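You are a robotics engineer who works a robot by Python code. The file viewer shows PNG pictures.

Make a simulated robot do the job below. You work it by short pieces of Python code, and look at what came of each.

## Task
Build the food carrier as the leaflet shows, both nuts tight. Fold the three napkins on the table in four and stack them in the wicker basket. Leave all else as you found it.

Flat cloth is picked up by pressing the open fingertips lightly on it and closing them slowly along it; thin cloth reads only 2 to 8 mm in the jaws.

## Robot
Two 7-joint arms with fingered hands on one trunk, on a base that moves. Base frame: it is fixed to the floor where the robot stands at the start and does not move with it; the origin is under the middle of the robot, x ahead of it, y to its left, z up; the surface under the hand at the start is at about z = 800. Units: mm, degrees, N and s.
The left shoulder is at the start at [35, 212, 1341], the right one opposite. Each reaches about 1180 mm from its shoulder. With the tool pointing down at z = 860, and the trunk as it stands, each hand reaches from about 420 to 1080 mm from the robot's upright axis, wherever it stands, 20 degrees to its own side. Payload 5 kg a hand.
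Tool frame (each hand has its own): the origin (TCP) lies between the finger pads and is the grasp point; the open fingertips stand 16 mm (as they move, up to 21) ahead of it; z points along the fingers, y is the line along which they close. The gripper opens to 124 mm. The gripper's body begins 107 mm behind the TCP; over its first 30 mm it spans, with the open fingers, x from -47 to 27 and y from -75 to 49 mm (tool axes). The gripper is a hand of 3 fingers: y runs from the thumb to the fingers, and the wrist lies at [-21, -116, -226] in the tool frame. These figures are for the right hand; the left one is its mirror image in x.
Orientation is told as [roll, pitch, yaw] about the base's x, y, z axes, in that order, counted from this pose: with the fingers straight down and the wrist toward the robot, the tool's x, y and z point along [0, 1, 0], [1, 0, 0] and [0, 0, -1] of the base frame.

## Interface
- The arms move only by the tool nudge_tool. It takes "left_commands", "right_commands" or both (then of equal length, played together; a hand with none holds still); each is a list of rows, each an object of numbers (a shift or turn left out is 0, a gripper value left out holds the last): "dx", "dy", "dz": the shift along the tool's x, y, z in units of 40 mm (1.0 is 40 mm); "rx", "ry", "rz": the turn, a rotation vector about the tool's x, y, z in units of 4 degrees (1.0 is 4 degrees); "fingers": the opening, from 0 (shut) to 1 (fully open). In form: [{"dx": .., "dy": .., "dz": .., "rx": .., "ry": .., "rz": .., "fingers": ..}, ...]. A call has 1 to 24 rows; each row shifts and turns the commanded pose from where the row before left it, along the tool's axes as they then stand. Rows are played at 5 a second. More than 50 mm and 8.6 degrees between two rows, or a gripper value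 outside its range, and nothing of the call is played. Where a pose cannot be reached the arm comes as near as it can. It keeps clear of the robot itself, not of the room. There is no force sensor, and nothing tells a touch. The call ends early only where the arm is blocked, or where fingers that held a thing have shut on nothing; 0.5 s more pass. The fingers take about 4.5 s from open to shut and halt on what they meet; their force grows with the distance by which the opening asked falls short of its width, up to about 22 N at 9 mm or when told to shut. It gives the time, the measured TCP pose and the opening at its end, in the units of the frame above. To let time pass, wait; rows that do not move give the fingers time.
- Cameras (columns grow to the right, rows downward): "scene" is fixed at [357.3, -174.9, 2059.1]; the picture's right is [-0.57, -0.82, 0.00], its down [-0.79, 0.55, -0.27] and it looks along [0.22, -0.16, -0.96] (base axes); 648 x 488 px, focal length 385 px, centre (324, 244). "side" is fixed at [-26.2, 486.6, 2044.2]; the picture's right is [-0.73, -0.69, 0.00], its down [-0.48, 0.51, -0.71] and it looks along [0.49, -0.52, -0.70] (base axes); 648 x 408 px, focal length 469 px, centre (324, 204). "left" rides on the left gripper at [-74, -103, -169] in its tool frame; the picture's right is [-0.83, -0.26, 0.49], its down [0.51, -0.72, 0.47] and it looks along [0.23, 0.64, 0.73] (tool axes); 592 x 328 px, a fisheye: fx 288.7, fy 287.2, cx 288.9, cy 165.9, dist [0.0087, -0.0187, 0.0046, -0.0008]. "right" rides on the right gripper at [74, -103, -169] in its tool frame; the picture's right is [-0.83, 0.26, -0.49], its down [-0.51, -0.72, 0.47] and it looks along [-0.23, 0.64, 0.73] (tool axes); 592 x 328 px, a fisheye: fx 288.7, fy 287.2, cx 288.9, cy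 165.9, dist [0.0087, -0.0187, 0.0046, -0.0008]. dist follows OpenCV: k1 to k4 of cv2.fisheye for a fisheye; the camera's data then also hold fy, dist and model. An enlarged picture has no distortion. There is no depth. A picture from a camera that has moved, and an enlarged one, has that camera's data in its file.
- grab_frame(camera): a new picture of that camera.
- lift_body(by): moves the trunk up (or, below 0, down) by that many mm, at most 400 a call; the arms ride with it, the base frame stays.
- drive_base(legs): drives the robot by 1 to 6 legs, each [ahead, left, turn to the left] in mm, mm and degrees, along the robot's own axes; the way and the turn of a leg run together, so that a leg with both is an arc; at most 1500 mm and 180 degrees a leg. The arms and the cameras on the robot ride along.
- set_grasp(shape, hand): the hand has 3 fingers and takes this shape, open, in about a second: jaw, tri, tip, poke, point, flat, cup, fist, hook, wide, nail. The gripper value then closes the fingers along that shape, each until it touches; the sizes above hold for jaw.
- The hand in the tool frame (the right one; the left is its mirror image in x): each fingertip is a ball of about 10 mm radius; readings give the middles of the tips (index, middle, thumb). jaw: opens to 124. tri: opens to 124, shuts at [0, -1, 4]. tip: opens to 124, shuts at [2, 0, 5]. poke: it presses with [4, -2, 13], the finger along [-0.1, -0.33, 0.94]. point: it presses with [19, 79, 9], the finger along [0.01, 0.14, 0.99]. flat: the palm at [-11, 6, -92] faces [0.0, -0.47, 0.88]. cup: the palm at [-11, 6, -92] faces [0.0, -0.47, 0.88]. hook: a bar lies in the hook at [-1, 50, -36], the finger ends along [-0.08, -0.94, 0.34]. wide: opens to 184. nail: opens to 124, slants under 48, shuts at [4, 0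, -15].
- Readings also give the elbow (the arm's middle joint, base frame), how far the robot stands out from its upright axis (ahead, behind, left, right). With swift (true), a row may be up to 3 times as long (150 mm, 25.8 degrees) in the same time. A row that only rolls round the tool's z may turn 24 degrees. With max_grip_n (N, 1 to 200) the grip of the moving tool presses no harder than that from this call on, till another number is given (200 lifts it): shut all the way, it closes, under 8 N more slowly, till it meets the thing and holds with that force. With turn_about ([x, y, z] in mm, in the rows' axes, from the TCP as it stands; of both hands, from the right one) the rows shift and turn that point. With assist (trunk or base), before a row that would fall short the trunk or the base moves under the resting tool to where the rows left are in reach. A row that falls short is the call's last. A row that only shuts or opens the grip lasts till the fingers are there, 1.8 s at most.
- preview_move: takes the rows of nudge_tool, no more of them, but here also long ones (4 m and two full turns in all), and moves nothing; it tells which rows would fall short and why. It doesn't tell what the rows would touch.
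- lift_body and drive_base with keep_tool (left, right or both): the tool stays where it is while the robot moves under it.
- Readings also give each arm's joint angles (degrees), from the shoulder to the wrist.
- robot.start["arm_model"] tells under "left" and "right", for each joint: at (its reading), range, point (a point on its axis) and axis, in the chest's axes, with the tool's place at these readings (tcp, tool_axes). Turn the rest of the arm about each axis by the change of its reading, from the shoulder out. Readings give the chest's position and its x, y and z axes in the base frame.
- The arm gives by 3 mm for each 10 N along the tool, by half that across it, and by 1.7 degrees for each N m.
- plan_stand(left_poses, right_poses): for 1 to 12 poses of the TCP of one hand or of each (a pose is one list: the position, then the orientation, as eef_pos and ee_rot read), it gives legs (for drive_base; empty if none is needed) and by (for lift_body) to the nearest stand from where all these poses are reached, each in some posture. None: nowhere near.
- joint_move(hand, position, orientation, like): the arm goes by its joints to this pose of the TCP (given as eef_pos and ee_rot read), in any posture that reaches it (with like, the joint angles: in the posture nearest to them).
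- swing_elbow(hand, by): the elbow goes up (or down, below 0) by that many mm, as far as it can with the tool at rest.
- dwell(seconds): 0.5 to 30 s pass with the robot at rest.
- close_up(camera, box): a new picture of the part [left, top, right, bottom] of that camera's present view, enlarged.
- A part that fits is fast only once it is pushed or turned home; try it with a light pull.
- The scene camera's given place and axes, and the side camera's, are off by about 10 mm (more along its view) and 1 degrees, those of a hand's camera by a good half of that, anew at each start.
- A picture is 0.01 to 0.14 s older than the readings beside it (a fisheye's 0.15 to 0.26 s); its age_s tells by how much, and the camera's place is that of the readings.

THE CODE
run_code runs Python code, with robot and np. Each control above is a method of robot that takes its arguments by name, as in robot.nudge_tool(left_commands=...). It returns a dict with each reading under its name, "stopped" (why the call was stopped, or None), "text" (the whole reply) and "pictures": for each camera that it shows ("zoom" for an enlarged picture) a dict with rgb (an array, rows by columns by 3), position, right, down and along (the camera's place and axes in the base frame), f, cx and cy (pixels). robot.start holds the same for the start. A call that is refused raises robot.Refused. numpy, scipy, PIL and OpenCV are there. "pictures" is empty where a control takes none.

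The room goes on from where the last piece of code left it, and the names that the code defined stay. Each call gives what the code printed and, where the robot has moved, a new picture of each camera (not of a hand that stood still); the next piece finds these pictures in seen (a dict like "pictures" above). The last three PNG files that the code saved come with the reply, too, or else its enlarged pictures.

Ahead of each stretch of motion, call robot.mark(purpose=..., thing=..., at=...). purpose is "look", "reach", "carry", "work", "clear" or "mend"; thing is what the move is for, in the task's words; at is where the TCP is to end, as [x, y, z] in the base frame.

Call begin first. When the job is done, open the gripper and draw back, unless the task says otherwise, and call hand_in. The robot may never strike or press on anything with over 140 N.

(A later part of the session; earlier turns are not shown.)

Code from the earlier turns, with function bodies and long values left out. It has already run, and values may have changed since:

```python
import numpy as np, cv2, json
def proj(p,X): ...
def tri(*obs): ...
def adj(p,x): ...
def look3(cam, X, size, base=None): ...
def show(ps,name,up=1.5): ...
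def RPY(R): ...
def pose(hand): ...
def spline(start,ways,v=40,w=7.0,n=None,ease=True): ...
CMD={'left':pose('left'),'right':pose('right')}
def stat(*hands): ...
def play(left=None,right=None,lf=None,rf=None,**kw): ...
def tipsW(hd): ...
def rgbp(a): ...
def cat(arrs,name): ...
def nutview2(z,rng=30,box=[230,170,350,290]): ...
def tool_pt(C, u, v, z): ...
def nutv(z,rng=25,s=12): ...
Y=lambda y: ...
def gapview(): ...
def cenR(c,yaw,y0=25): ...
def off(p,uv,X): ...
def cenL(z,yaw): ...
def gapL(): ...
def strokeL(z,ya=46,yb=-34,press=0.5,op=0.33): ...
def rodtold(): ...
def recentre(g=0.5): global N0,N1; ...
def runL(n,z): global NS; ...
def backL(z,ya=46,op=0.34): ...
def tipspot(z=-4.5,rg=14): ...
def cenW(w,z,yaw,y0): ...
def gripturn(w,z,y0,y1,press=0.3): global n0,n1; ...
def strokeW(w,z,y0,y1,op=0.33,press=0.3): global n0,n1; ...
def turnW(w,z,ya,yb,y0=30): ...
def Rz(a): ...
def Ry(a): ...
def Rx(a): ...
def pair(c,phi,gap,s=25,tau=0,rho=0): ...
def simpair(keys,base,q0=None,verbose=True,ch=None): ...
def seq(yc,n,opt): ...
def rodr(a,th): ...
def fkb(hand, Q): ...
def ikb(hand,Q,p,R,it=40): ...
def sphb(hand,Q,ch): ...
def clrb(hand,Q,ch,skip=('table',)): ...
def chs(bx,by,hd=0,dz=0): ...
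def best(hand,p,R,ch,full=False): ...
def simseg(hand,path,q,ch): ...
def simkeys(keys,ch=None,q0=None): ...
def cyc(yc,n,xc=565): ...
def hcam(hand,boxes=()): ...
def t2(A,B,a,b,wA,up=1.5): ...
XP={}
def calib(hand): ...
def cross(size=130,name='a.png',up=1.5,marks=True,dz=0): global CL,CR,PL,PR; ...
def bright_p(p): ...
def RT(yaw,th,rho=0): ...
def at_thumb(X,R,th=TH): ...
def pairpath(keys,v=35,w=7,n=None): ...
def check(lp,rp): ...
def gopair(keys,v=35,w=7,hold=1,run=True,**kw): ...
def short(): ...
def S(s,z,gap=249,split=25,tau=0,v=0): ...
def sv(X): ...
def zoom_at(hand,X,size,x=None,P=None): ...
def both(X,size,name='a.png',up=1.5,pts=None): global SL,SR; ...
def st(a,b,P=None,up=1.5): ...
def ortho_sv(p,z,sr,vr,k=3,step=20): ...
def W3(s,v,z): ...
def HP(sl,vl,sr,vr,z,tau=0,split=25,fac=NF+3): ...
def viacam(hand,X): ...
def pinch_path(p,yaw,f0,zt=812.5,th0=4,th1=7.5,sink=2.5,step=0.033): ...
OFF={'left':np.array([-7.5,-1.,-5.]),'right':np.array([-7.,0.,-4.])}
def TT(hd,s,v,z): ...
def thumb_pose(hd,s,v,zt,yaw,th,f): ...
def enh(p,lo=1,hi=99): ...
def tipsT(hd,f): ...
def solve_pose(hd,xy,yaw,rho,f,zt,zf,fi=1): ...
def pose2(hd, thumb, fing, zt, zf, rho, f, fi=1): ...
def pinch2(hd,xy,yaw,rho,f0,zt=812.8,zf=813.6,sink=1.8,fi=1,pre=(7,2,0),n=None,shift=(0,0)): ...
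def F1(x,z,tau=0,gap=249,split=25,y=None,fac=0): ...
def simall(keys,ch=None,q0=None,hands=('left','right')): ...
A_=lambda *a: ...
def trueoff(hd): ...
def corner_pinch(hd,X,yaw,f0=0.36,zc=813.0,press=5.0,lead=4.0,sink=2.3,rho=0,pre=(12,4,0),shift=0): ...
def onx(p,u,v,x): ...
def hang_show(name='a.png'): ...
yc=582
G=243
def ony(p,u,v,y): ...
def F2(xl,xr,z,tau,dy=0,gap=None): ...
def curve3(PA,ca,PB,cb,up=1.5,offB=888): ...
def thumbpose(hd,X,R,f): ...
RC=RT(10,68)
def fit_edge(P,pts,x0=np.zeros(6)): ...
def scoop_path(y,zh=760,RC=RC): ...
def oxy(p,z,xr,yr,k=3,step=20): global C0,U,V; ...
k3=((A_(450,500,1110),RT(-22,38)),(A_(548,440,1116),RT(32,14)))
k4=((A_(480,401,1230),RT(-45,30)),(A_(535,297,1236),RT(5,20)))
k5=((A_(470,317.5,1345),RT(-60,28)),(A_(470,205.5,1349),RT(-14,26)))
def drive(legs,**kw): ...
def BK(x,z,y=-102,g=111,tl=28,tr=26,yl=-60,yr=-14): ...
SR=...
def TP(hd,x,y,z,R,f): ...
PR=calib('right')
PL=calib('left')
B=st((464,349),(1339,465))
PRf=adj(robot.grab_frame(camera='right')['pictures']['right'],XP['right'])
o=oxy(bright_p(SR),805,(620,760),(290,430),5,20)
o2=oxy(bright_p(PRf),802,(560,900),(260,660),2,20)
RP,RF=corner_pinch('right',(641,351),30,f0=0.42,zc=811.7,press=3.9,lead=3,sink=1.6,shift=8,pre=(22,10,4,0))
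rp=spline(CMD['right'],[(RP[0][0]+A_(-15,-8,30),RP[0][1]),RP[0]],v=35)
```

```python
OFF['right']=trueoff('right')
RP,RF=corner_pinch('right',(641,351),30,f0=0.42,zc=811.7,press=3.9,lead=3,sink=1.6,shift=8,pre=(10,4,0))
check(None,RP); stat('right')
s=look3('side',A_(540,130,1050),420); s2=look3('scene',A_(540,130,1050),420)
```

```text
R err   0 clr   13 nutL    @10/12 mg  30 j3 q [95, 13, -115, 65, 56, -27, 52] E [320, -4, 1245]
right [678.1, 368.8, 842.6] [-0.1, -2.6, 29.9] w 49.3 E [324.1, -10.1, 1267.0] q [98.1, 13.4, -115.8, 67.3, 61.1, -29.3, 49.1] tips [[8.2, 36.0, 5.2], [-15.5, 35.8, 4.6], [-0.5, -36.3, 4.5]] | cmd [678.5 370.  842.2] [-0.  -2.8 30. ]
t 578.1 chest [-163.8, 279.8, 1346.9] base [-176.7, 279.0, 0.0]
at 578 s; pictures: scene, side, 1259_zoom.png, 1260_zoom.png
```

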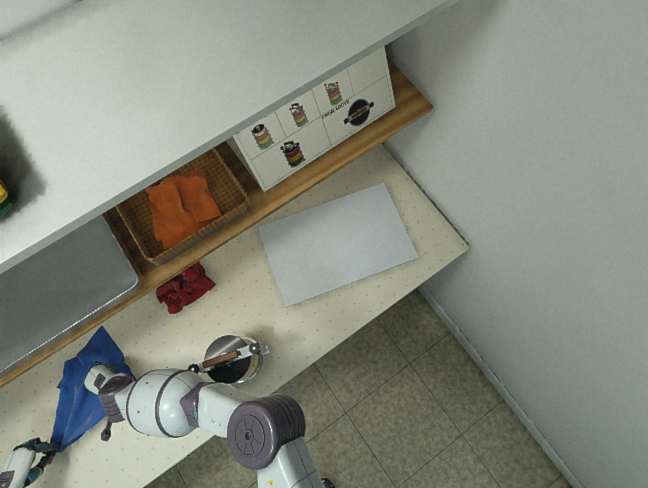

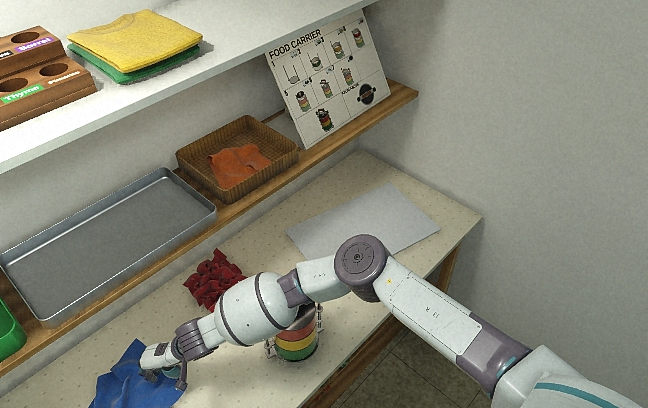

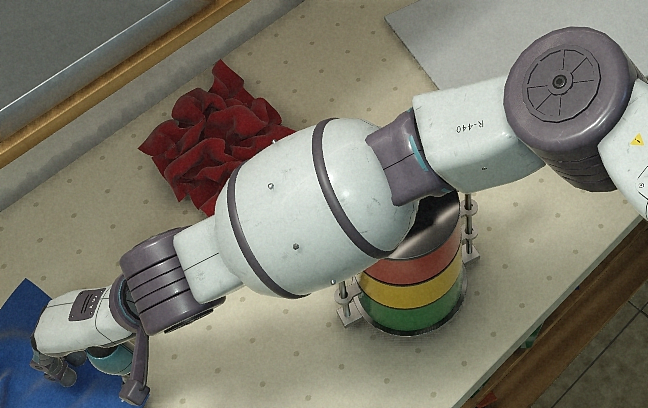

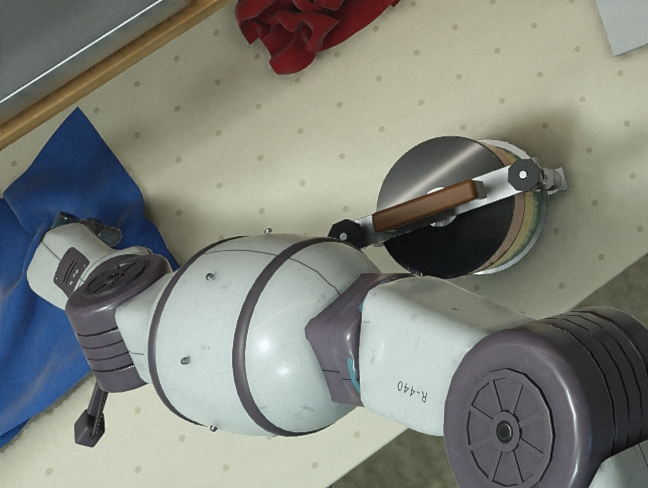

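```python
for yw in (22,18,14):
    RP,RF=corner_pinch('right',(641,352),yw,f0=0.42,zc=811.7,press=3.9,lead=3,sink=1.6,shift=8,pre=(16,10,4,0))
    check(None,RP); print(yw,(tipsT('right',.42)@RP[3][1].T+RP[3][0]+OFF['right']).round(1))
```

```text
R err   0 clr   18 nutL    @11/13 mg  32 j3 q [95, 12, -114, 66, 48, -33, 64] E [320, -2, 1242]
22 [[705.2 387.1 810.8]
 [714.9 364.6 810.8]
 [641.  352.  807.8]]
R err   0 clr   21 nutL    @11/13 mg  32 j3 q [95, 12, -114, 66, 46, -36, 69] E [320, -1, 1240]
18 [[707.5 382.6 810.8]
 [715.6 359.4 810.8]
 [641.  352.  807.8]]
R err   0 clr   24 nutL    @11/13 mg  33 j3 q [94, 12, -113, 67, 44, -39, 74] E [320, 1, 1238]
14 [[709.5 377.8 810.8]
 [715.9 354.2 810.8]
 [641.  352.  807.8]]
at 578 s; pictures: scene, side
```

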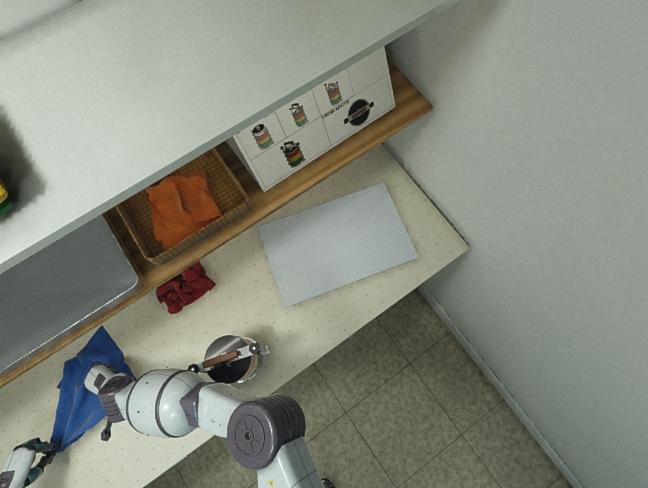

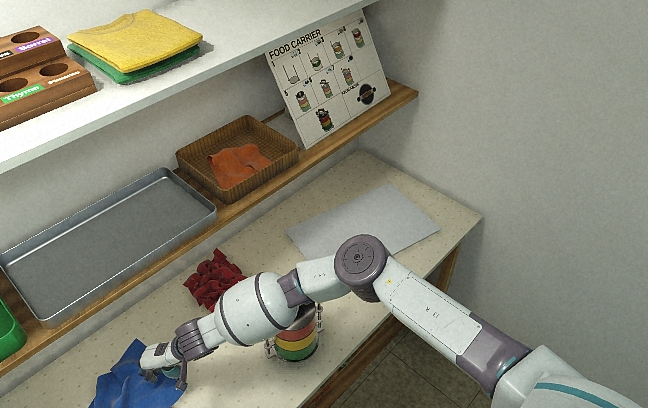

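```python
P=robot.grab_frame(camera='left')['pictures']['left']; print(proj(P,np.array([[540,140,1040.]])))
P=robot.grab_frame(camera='right')['pictures']['right']; print(proj(P,np.array([[540,140,1040.]])))
```

```text
[[ 509.14 -159.39]]
[[603.51 512.96]]
at 578 s; pictures: none, as the robot has not moved
```

```python
RP,RF=corner_pinch('right',(641,352),22,f0=0.42,zc=811.7,press=3.9,lead=3,sink=1.6,shift=8,pre=(15,8,3,0))
r=play(right=RP[:4]+[RP[3]]); short(); print(r['stopped'])
print('give',pose('right')[0]-CMD['right'][0])
both(A_(660,360,810),150)
```

```text
l [618.6, 620.4, 850.1] [-0.1, -8.0, -24.8] w 0.0 E [ 115.  872. 1208.] tips [[-9.4, 7.0, 5.6], [16.4, 2.8, 6.3], [0.1, -10.0, 4.2]] | cmd [620. 620. 850.]
r [679.6, 365.0, 822.5] [0.0, -2.5, 22.0] w 49.6 E [ 322.   -3. 1251.] tips [[8.2, 36.0, 5.2], [-15.5, 35.8, 4.6], [-0.3, -36.1, 2.9]] | cmd [679.8 365.5 820.6]
t 579.2
None
give [-0.15 -0.5   1.94]
at 579 s; pictures: scene, right, side, a.png
```

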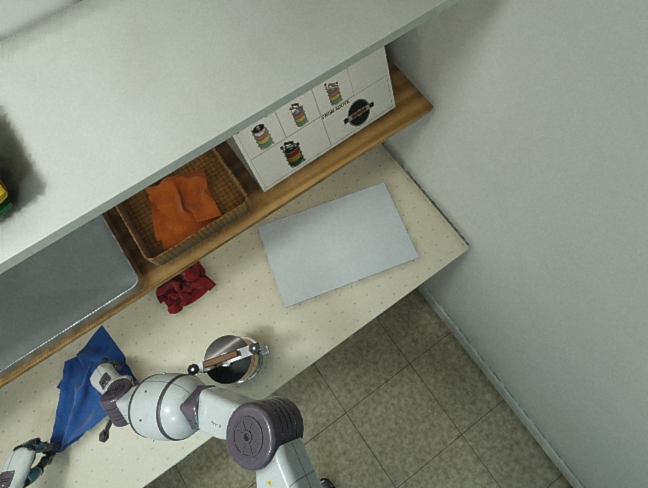

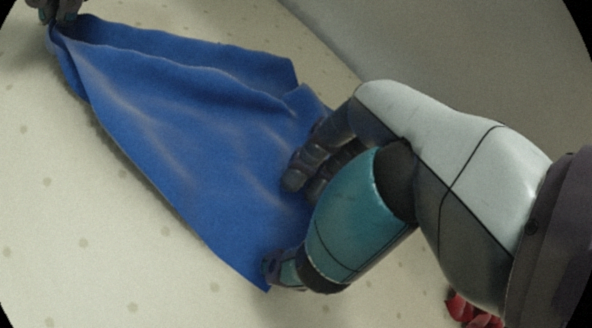

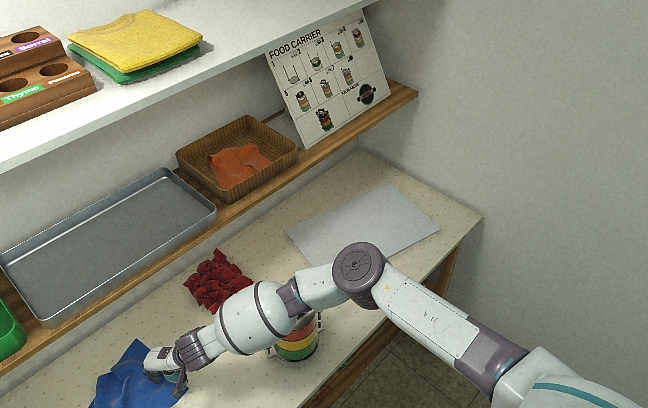

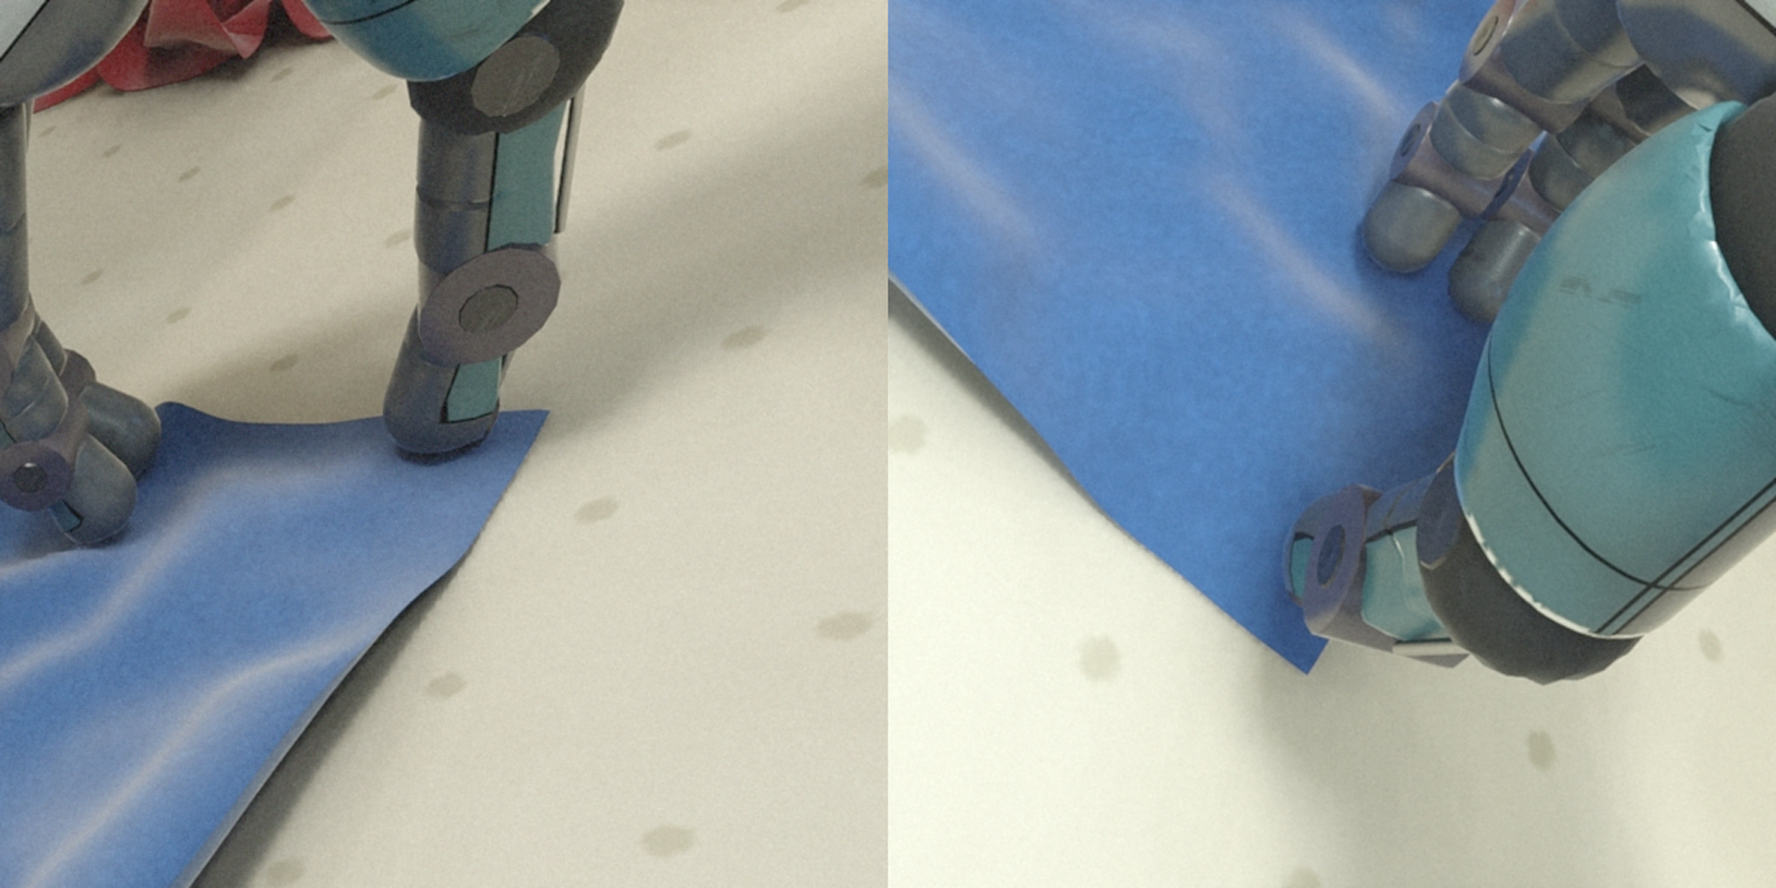

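```python
r=play(right=RP[4:10],rf=RF[4:10]); short(); print(r['stopped'])
print('give',pose('right')[0]-CMD['right'][0])
both(A_(670,360,810),150)
```

```text
l [618.5, 620.5, 850.2] [-0.1, -8.0, -24.8] w 0.0 E [ 115.  872. 1208.] tips [[-9.4, 7.0, 5.6], [16.4, 2.8, 6.3], [0.1, -10.0, 4.2]] | cmd [620. 620. 850.]
r [685.4, 367.1, 821.1] [-0.2, -3.9, 22.1] w 23.8 E [ 321.   -1. 1246.] tips [[8.7, 18.3, 3.7], [-16.0, 21.6, 4.0], [-0.4, -16.3, 1.3]] | cmd [685.3 367.7 819.4]
t 580.9
None
give [ 0.09 -0.65  1.74]
at 581 s; pictures: scene, right, side, a.png
```

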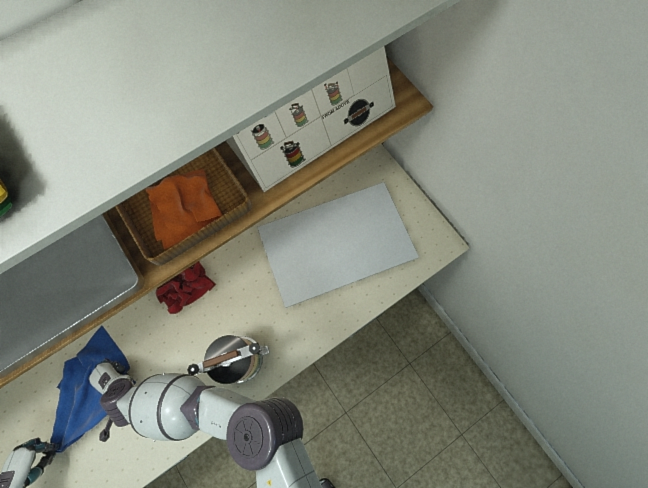

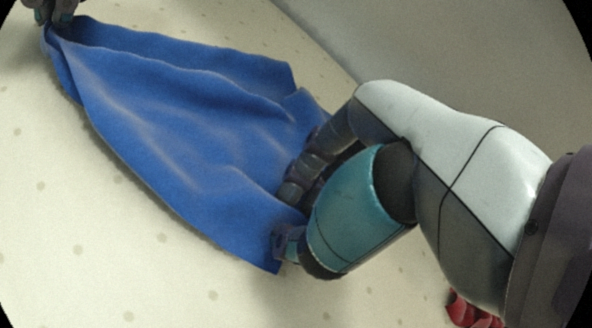

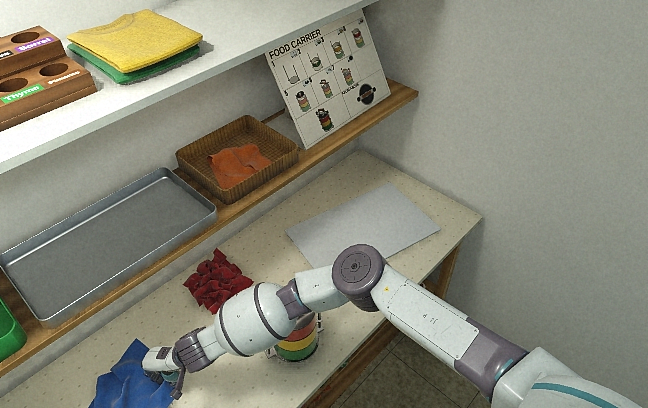

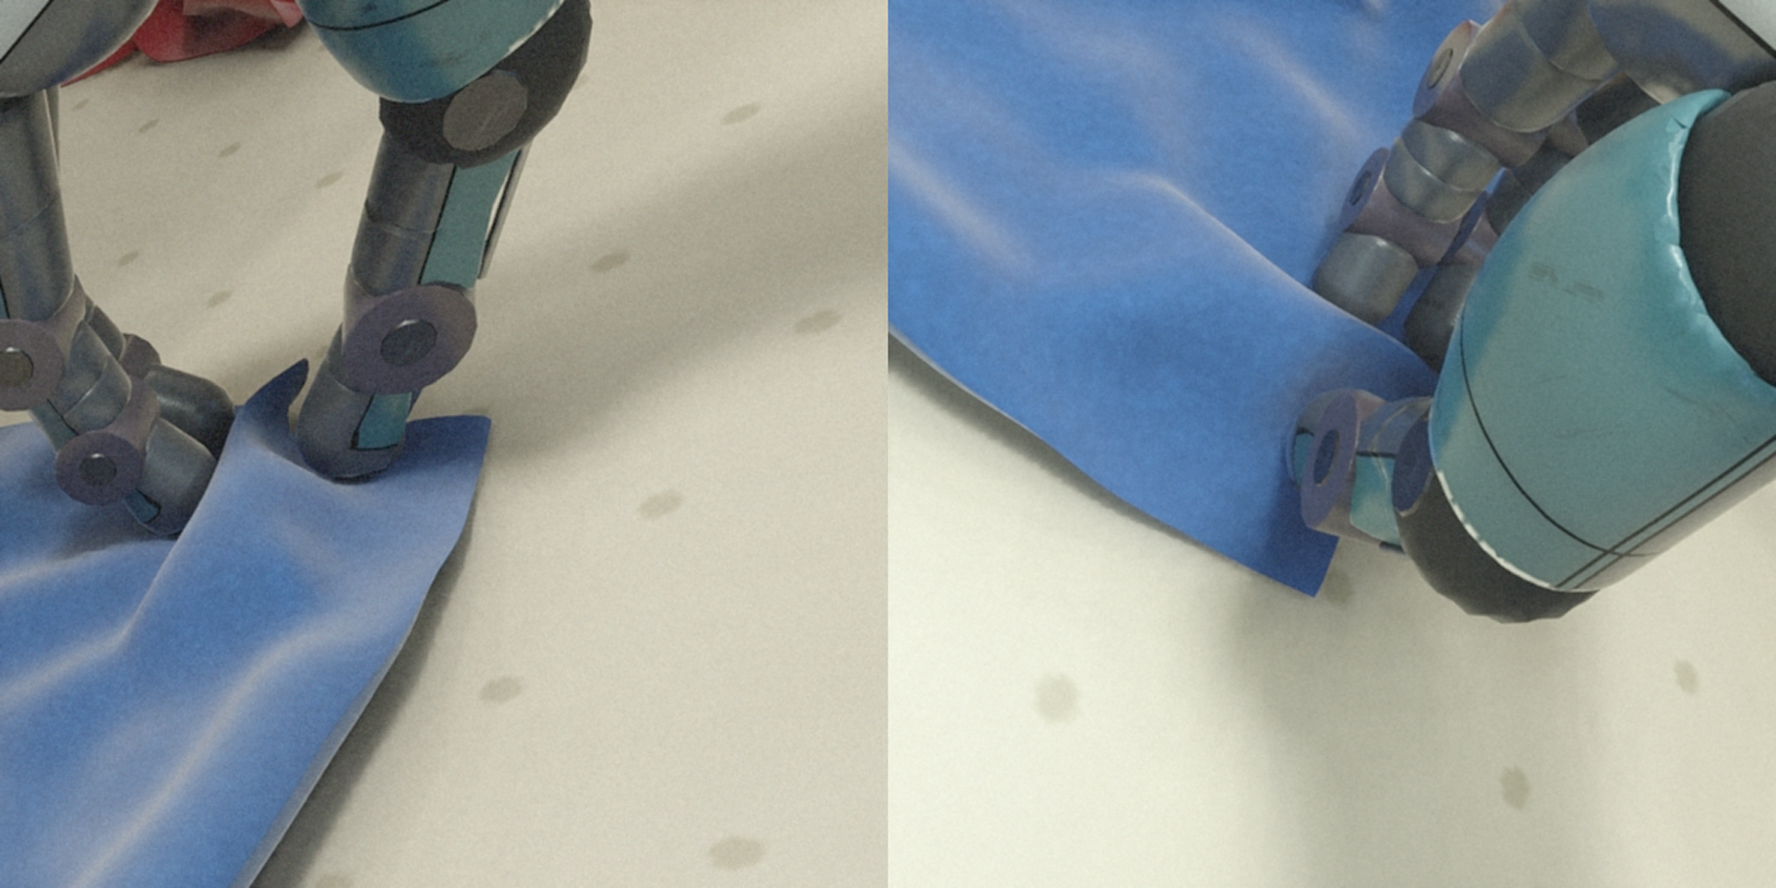

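```python
r=play(right=RP[10:]+[RP[-1]]*4,rf=RF[10:]); short(); print(r['stopped'])
both(A_(675,362,810),150)
```

```text
l [618.8, 620.4, 850.3] [-0.1, -8.0, -24.8] w 0.0 E [ 115.  872. 1208.] tips [[-9.4, 7.0, 5.6], [16.4, 2.8, 6.3], [0.1, -10.0, 4.2]] | cmd [620. 620. 850.]
r [687.7, 368.1, 820.0] [-0.2, -4.9, 22.1] w 9.5 E [ 320.   -2. 1243.] tips [[8.2, 12.3, 4.2], [-14.8, 14.2, 4.2], [1.5, -7.1, 0.8]] | cmd [687.2 368.5 819. ]
t 583.3
None
at 583 s; pictures: scene, right, side, a.png
```

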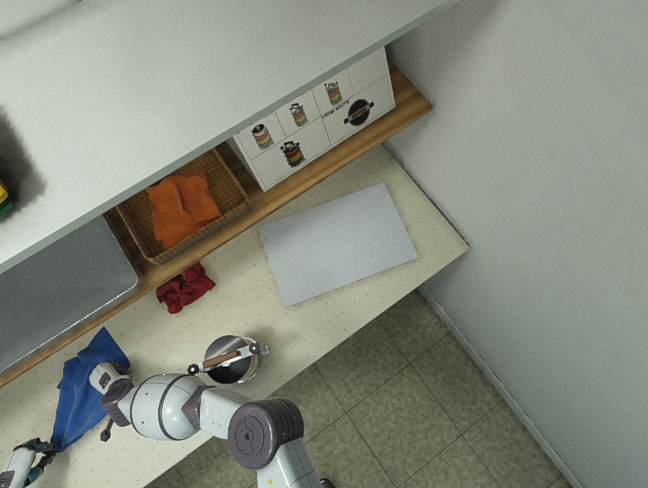

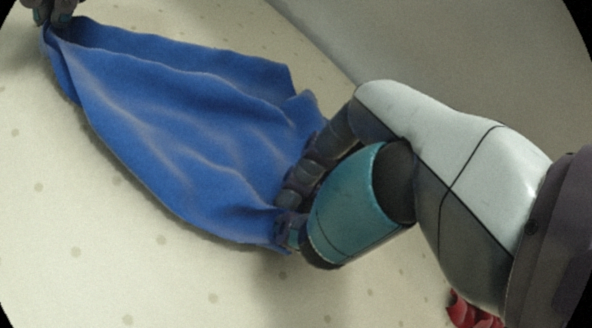

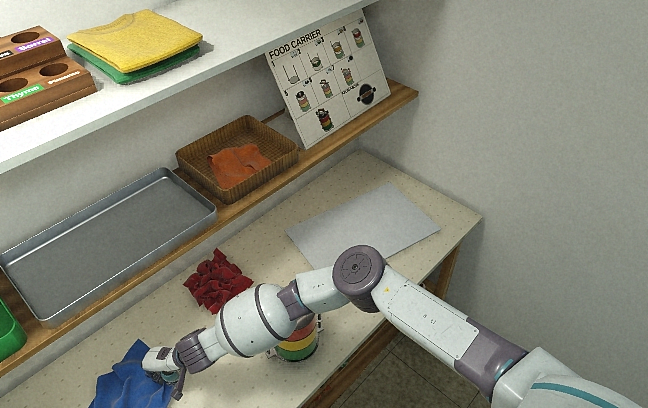

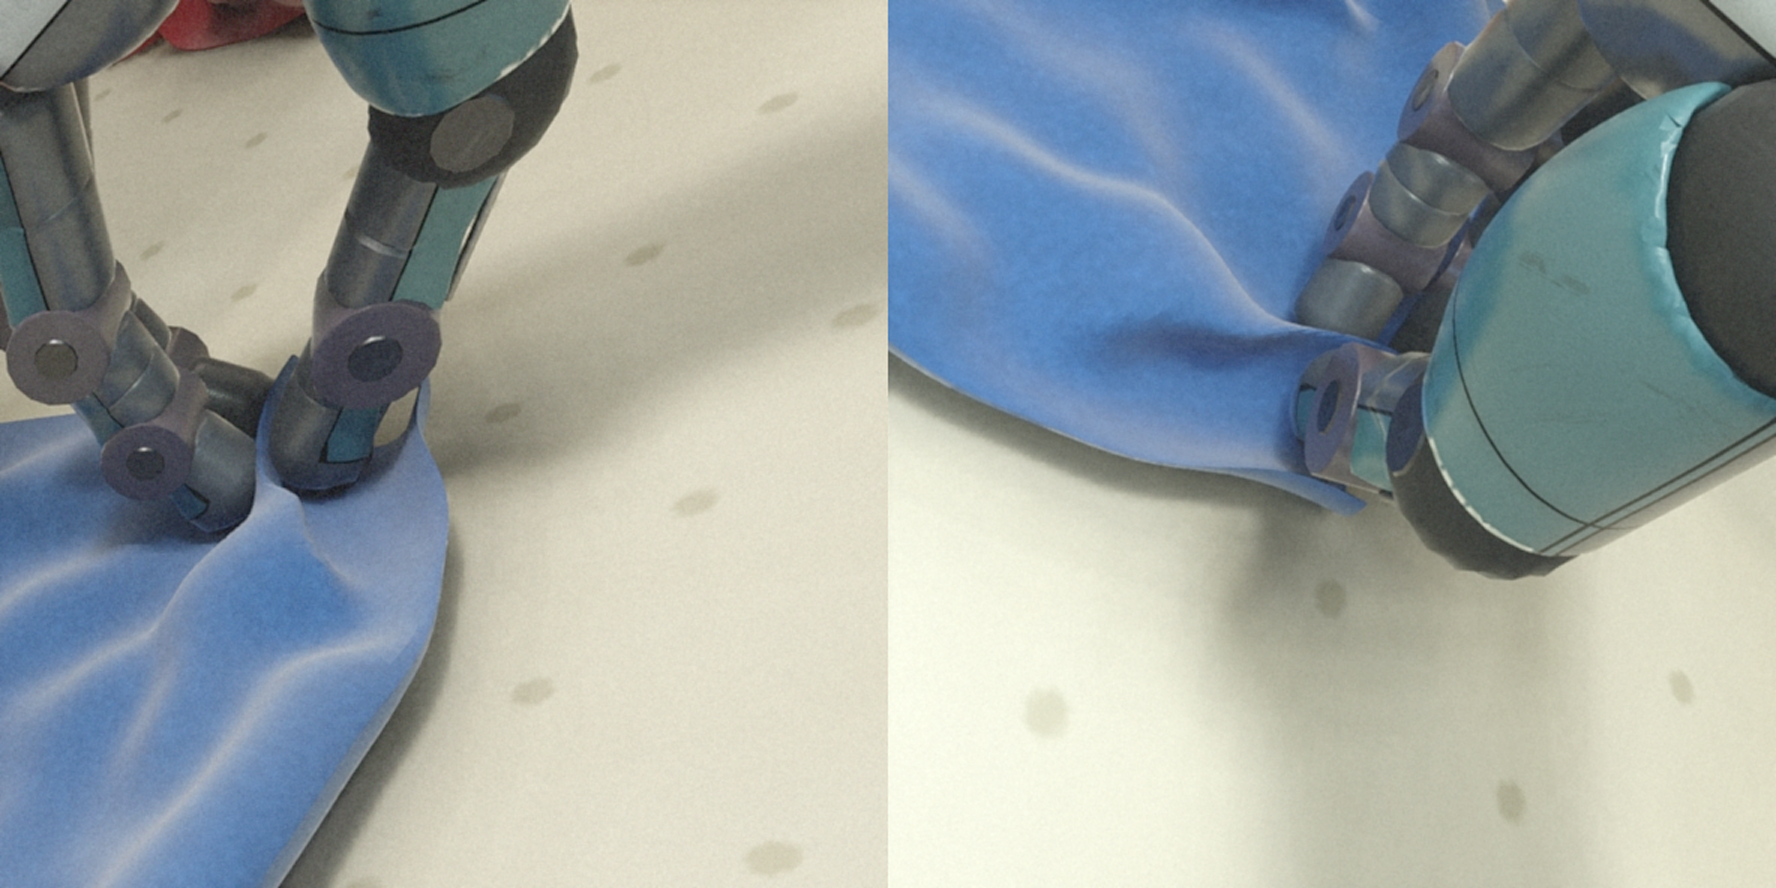

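```python
print(yc,G); 
for k in (k3,k4,k5): print([(a[0].round(),RPY(a[1]).round()) for a in k])
```

```text
582 243
[(array([ 450.,  500., 1110.]), array([  0., -38., -22.])), (array([ 548.,  440., 1116.]), array([  0., -14.,  32.]))]
[(array([ 480.,  401., 1230.]), array([  0., -30., -45.])), (array([ 535.,  297., 1236.]), array([  0., -20.,   5.]))]
[(array([ 470.,  318., 1345.]), array([  0., -28., -60.])), (array([ 470.,  206., 1349.]), array([  0., -26., -14.]))]
at 583 s; pictures: none, as the robot has not moved
```

```python
yc=572
def seq(dx,dy):
    y0=yc-dy
    return [('up1',pair([632,505,930],0,252,24,5)),('up2',F1(350-dx,1112,5,gap=252,y=y0)),('base',(dx,dy,0)),
     ('l1',F1(358,1037,5,252)),('l2',F1(426,1025,5,252)),('l3',F1(516,941,18,252)),('b1',F2(436,428,882,6)),('b2',F2(397,386,827,4,gap=262)),
     ('lift',F2(390,420,900,10)),('sc0',(thumbpose('left',(312,610,800),RT(0,42),.6),(A_(470,530,860),RT(58,6)))),('sc1',(thumbpose('left',(326,552,735),RC,.62),(A_(478,555,822),RT(58,3)))),
     ('sc2',(thumbpose('left',(356,552,789),RC,.1),None)),('lift',((A_(398,558,995),RT(8,52)),(A_(510,556,1003),RT(62,8)))),('k3',k3),('k4',k4),('k5',k5)]
for dx,dy in ((-30,60),(-30,130)):
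    print(dx,dy); simall(seq(dx,dy))
```

```text
-30 60
l up1     err   0 clr  102 shelf   @3/4 mg  57 j4 q [84, 58, -83, 87, 71, -37, 9] E [123, 877, 1243]
l up2     err   0 clr  105 shelf   @0/9 mg  15 j4 q [91, 88, -78, 129, 73, -50, 21] E [-92, 968, 1336]
l base    (-30, 60, 0) clr 306 shelf [ 350.  698. 1112.]
l l1      err   0 clr  324 shelf   @2/3 mg  15 j4 q [86, 86, -83, 127, 64, -43, 24] E [-109, 1026, 1324]
l l2      err   0 clr  257 shelf   @2/3 mg  19 j4 q [87, 79, -82, 117, 66, -43, 21] E [-51, 1014, 1305]
l l3      err   0 clr  214 shelf   @4/5 mg  27 j4 q [77, 71, -83, 106, 40, -26, 34] E [-4, 991, 1255]
l b1      err   0 clr  226 shelf   @0/4 mg  34 j4 q [77, 73, -88, 110, 49, -31, 30] E [-21, 998, 1259]
l b2      err   0 clr  303 shelf   @0/3 mg  34 j4 q [72, 74, -89, 110, 44, -27, 34] E [-34, 1001, 1248]
l lift    err   0 clr  330 shelf   @2/3 mg  25 j4 q [72, 79, -85, 118, 37, -29, 40] E [-67, 1014, 1274]
l sc0     err   0 clr  340 shelf   @0/7 mg  19 j4 q [36, 66, -73, 122, -50, -61, 111] E [-84, 973, 1132]
l sc1     err   0 clr  420 carrier @4/5 mg  23 j4 q [29, 45, -75, 101, -83, -84, 120] E [-78, 869, 995]
l sc2     err   0 clr  405 carrier @0/1 mg  32 j6 q [31, 46, -74, 104, -81, -83, 118] E [-70, 873, 1002]
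l lift    err   0 clr  381 shelf   @5/6 mg  11 j4 q [41, 58, -65, 132, -44, -76, 93] E [-42, 941, 1095]
l k3      err   0 clr  291 shelf   @5/6 mg   8 j4 q [66, 67, -64, 132, 6, -43, 70] E [4, 978, 1215]
l k4      err   0 clr  266 tray    @4/5 mg  12 j4 q [97, 58, -77, 120, 61, -35, 31] E [109, 937, 1309]
l k5      err   0 clr  222 upshelf @4/5 mg  24 j4 q [108, 47, -75, 111, 91, -40, 8] E [174, 880, 1370]
r up1     err   0 clr   29 nutL    @0/5 mg  32 j3 q [104, 18, -113, 84, 48, -43, 68] E [322, -46, 1319]
r up2     err   0 clr  105 shelf   @0/9 mg  17 j4 q [119, 26, -106, 127, 51, -70, 86] E [291, -111, 1439]
r base    (-30, 60, 0) clr 304 nutL [ 350.  446. 1112.]
r l1      err   0 clr  292 handle  @2/3 mg  17 j4 q [113, 25, -110, 124, 42, -68, 89] E [272, -43, 1390]
r l2      err   0 clr  257 shelf   @2/3 mg  21 j4 q [112, 25, -111, 115, 44, -61, 83] E [274, -40, 1384]
r l3      err   0 clr  174 carrier @4/5 mg  29 j4 q [103, 22, -114, 104, 20, -58, 88] E [282, -19, 1309]
r b1      err   0 clr  172 carrier @3/4 mg  31 j3 q [100, 22, -116, 108, 28, -58, 88] E [280, -18, 1285]
r b2      err   0 clr  158 carrier @2/3 mg  29 j3 q [95, 22, -117, 109, 23, -59, 92] E [272, -22, 1247]
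r lift    err   0 clr  162 carrier @0/4 mg  29 j3 q [100, 22, -115, 112, 23, -62, 91] E [279, -22, 1288]
r sc0     err   0 clr  160 carrier @3/6 mg  19 j3 q [108, 11, -128, 90, 43, -17, 63] E [302, 65, 1338]
r sc1     err   0 clr  166 nutL    @0/2 mg  13 j3 q [107, 4, -133, 82, 50, -14, 62] E [306, 125, 1333]
r lift    err   0 clr  173 shelf   @5/6 mg   4 j3 q [129, 0, -143, 89, 64, 1, 62] E [275, 149, 1510]
r k3      err   0 clr  153 shelf   @4/6 mg   8 j3 q [126, 24, -120, 103, 48, -36, 78] E [254, -40, 1480]
r k4      err   0 clr  160 shelf   @0/6 mg  27 j3 q [136, 37, -118, 117, 47, -61, 93] E [182, -131, 1533]
r k5      err   0 clr  239 tray    @0/5 mg  17 j4 q [148, 43, -117, 126, 54, -81, 100] E [111, -172, 1585]
-30 130
l up1     err   0 clr  102 shelf   @3/4 mg  57 j4 q [84, 58, -83, 87, 71, -37, 9] E [123, 877, 1243]
l up2     err   0 clr  105 shelf   @0/9 mg  11 j4 q [92, 81, -78, 133, 65, -55, 33] E [-39, 959, 1324]
l base    (-30, 130, 0) clr 306 shelf [ 350.  698. 1112.]
l l1      err   0 clr  324 shelf   @2/3 mg  11 j4 q [86, 80, -82, 131, 55, -49, 36] E [-60, 1086, 1306]
l l2      err   0 clr  257 shelf   @2/3 mg  15 j4 q [87, 73, -82, 121, 58, -48, 32] E [-9, 1069, 1291]
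l l3      err   0 clr  214 shelf   @4/5 mg  24 j4 q [76, 66, -82, 110, 32, -33, 43] E [27, 1043, 1236]
l b1      err   0 clr  226 shelf   @0/4 mg  30 j4 q [76, 68, -86, 113, 40, -37, 40] E [12, 1051, 1238]
l b2      err   0 clr  303 shelf   @0/3 mg  30 j4 q [70, 69, -88, 113, 35, -34, 44] E [-4, 1054, 1225]
l lift    err   0 clr  330 shelf   @2/3 mg  22 j4 q [71, 73, -84, 122, 29, -37, 48] E [-29, 1069, 1248]
l sc0     err   0 clr  340 shelf   @0/7 mg  17 j4 q [38, 58, -75, 123, -48, -66, 104] E [-59, 1009, 1085]
l sc1     err   0 clr  420 carrier @4/5 mg  23 j4 q [31, 39, -78, 100, -83, -86, 115] E [-60, 896, 965]
l sc2     err   0 clr  405 carrier @0/1 mg  30 j6 q [33, 40, -77, 103, -81, -85, 113] E [-51, 899, 971]
l lift    err   0 clr  381 shelf   @5/6 mg  12 j4 q [42, 48, -66, 131, -46, -80, 86] E [-11, 958, 1042]
l k3      err   0 clr  291 shelf   @5/6 mg   9 j4 q [66, 57, -64, 132, 5, -52, 67] E [57, 1005, 1170]
l k4      err   0 clr  266 tray    @4/5 mg  12 j4 q [93, 49, -72, 120, 53, -42, 37] E [160, 960, 1281]
l k5      err   0 clr  222 upshelf @4/5 mg  24 j4 q [106, 39, -72, 110, 81, -44, 16] E [218, 897, 1356]
r up1     err   0 clr   29 nutL    @0/5 mg  32 j3 q [104, 18, -113, 84, 48, -43, 68] E [322, -46, 1319]
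r up2     err   0 clr  105 shelf   @0/9 mg  12 j4 q [121, 36, -108, 131, 50, -66, 83] E [255, -181, 1439]
r base    (-30, 130, 0) clr 261 nutL [ 350.  446. 1112.]
r l1      err   0 clr  301 carrier @2/3 mg  13 j4 q [114, 34, -112, 129, 41, -65, 85] E [238, -44, 1390]
r l2      err   0 clr  257 shelf   @2/3 mg  17 j4 q [113, 33, -112, 119, 43, -58, 80] E [243, -36, 1386]
r l3      err   0 clr  178 carrier @4/5 mg  25 j4 q [103, 30, -114, 108, 18, -55, 85] E [255, -14, 1307]
r b1      err   0 clr  179 carrier @0/4 mg  30 j3 q [100, 30, -116, 112, 26, -56, 86] E [253, -13, 1288]
r b2      err   0 clr  167 carrier @2/3 mg  29 j3 q [95, 31, -118, 114, 21, -56, 89] E [244, -19, 1250]
r lift    err   0 clr  171 carrier @0/4 mg  27 j4 q [100, 31, -116, 116, 21, -59, 88] E [250, -20, 1288]
r sc0     err   0 clr  165 carrier @3/6 mg  17 j3 q [109, 18, -129, 94, 41, -15, 62] E [290, 76, 1347]
r sc1     err   0 clr  170 nutL    @0/2 mg  13 j3 q [108, 11, -133, 88, 45, -13, 62] E [302, 133, 1338]
r lift    err   0 clr  173 shelf   @5/6 mg   3 j3 q [130, 8, -143, 93, 57, 2, 64] E [272, 154, 1513]
r k3      err   0 clr  153 shelf   @4/6 mg   6 j3 q [128, 31, -124, 107, 48, -32, 76] E [226, -21, 1490]
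r k4      err   0 clr  160 shelf   @0/6 mg  23 j3 q [139, 44, -122, 118, 47, -56, 89] E [142, -112, 1529]
r k5      err   0 clr  239 tray    @0/5 mg  16 j4 q [152, 51, -121, 128, 52, -77, 95] E [63, -154, 1566]
at 583 s; pictures: none, as the robot has not moved
```

```python
robot.mark(purpose="work",thing="blue napkin: lift it by two corners to hang flat",at=[380,480,1112])
k_a=((A_(617,620,868),RT(-25,8)),(A_(684,369,848),RT(22,5)))
k_b=((A_(590,620,950),RT(-25,6)),(A_(630,371,945),RT(24,5)))
k_c=pair([500,490,1060],0,251,25,5)
gopair([k_a,k_b,k_c,F1(380,1112,5,gap=252,y=482)],v=35,hold=3)
cross(140)
cat([bright_p(PL),bright_p(PR)],'b.png')
```

```text
rows 14
L err   0 clr  120 shelf   @4/14 mg  13 j4 q [92, 85, -78, 131, 69, -52, 26] E [-71, 965, 1331]
R err   0 clr   29 nutL    @0/14 mg  15 j4 q [120, 30, -107, 129, 51, -68, 85] E [276, -140, 1443]
l [378.7, 607.9, 1112.0] [2.1, -4.6, -24.9] w 0.0 E [ -72.  966. 1331.] tips [[-9.4, 7.0, 5.6], [16.4, 2.8, 6.3], [0.1, -10.0, 4.2]] | cmd [ 380.  608. 1112.]
r [379.9, 355.7, 1112.6] [-2.1, -4.4, 24.9] w 7.1 E [ 276. -139. 1446.] tips [[8.2, 12.3, 4.2], [-15.7, 13.1, 3.8], [1.1, -7.0, 1.9]] | cmd [ 380.  356. 1112.]
t 587.2
left pnp [ 1.8  0.5 -2.4  0.3  0.5 -0.1] 31 0.32
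right pnp [-3.3 -3.   3.3 -1.   0.9  0.3] 29 0.4
at 589 s; pictures: scene, right, left, side, a.png, b.png
```

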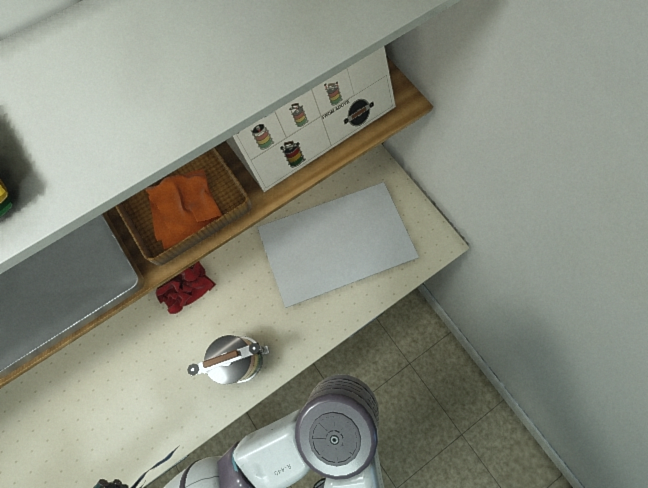

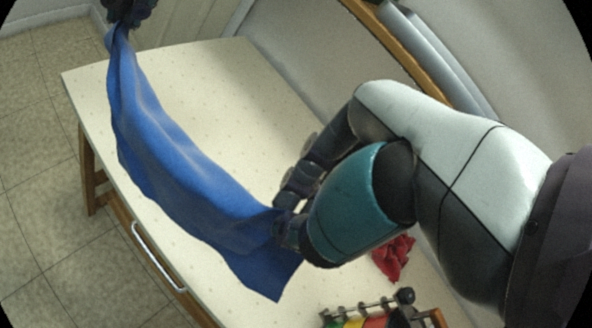

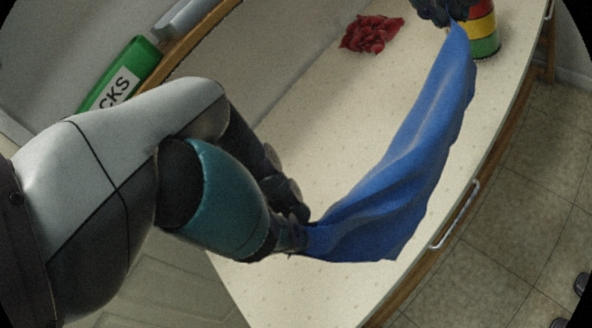

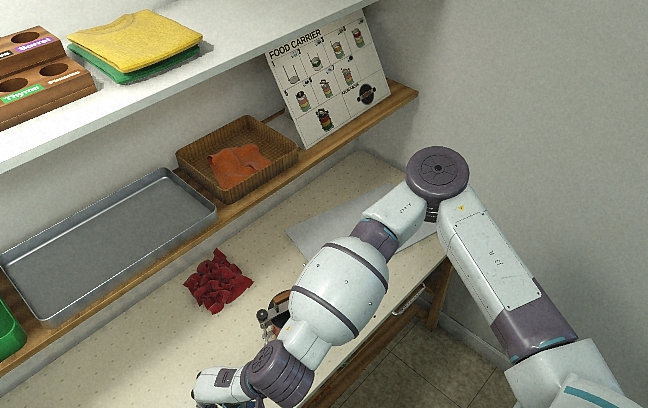

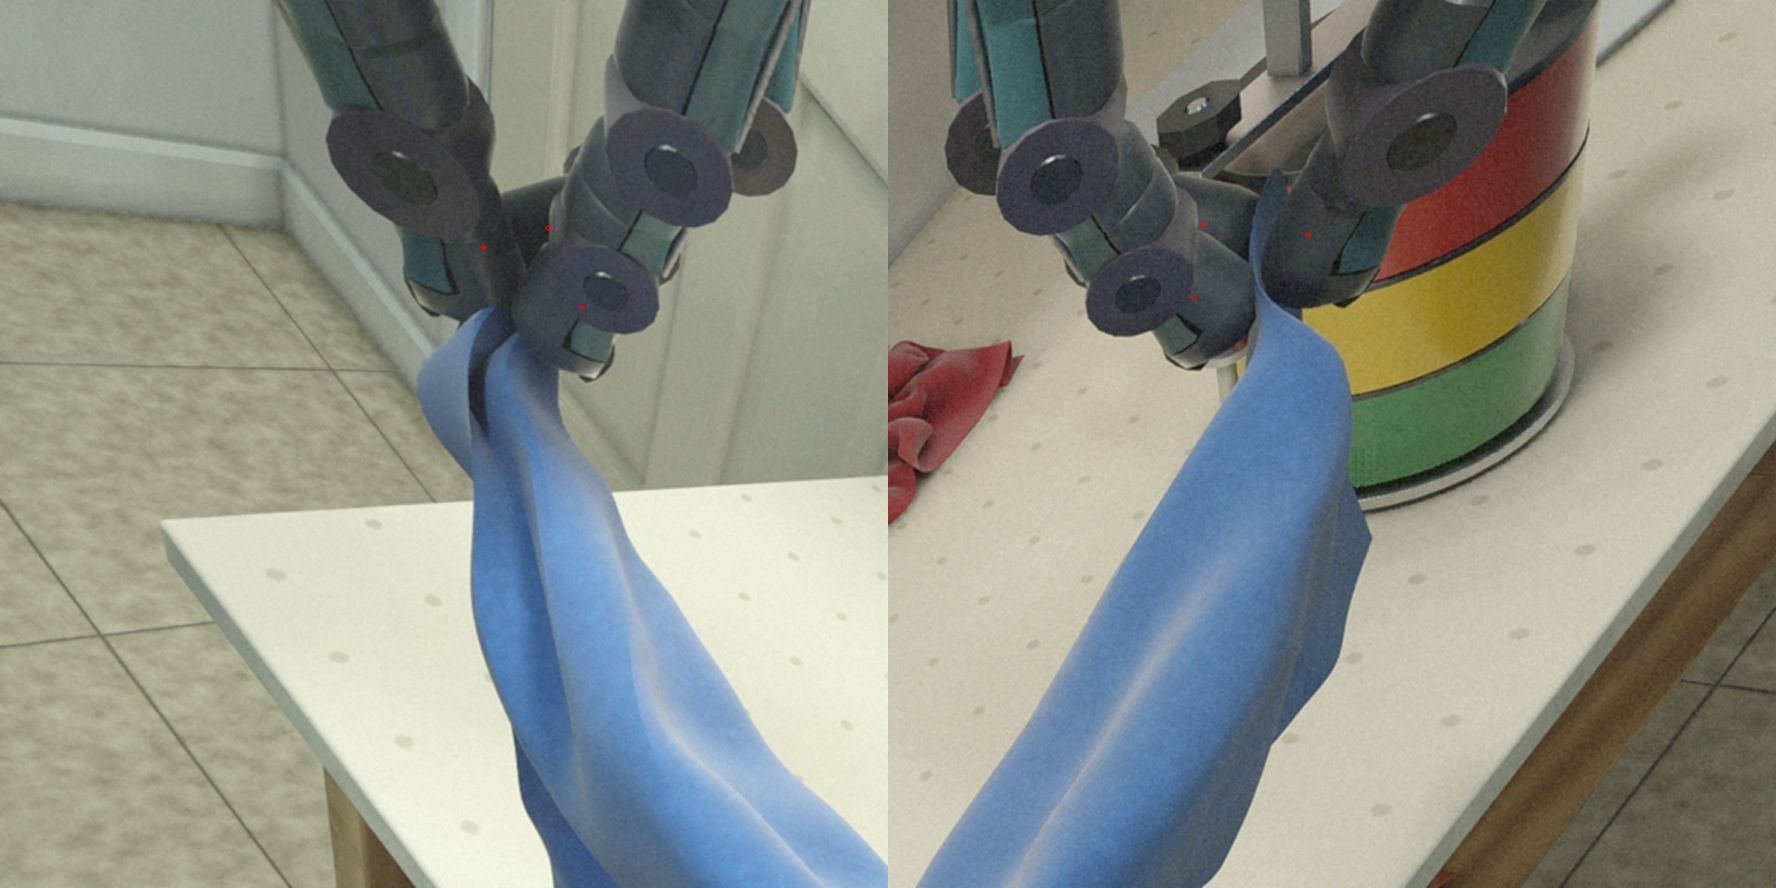

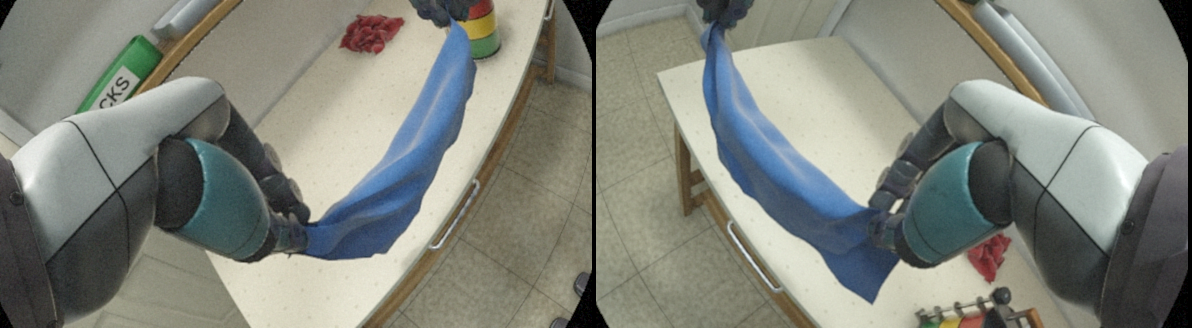

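```python
PL=calib('left'); PR=calib('right')
show([bright_p(PL),bright_p(PR)],'a.png',1.7)
X,e=tri((PL,476,65),(PR,278,302)); print(X,e)
X,e=tri((PL,397,260),(PR,120,160)); print(X,e)
print(onx(PL,397,260,375),onx(PR,278,302,375))
```

```text
left pnp [ 1.1  0.8 -2.2  0.3  0.5 -0.2] 31 0.4
right pnp [-2.2 -1.8  4.6 -1.1  1.   0.2] 26 0.36
[406.88 267.36 951.57] [0.2, 0.2]
[382.38 568.9  861.55] [3.4, 3.4]
[375.   569.49 872.65] [ 375.    288.2  1012.82]
at 589 s; pictures: none, as the robot has not moved
```

```python
both(A_(385,480,900),420)
s=look3('scene',A_(400,350,950),400)
cat([s],'b.png')
```

```text
at 589 s; pictures: a.png, b.png
```

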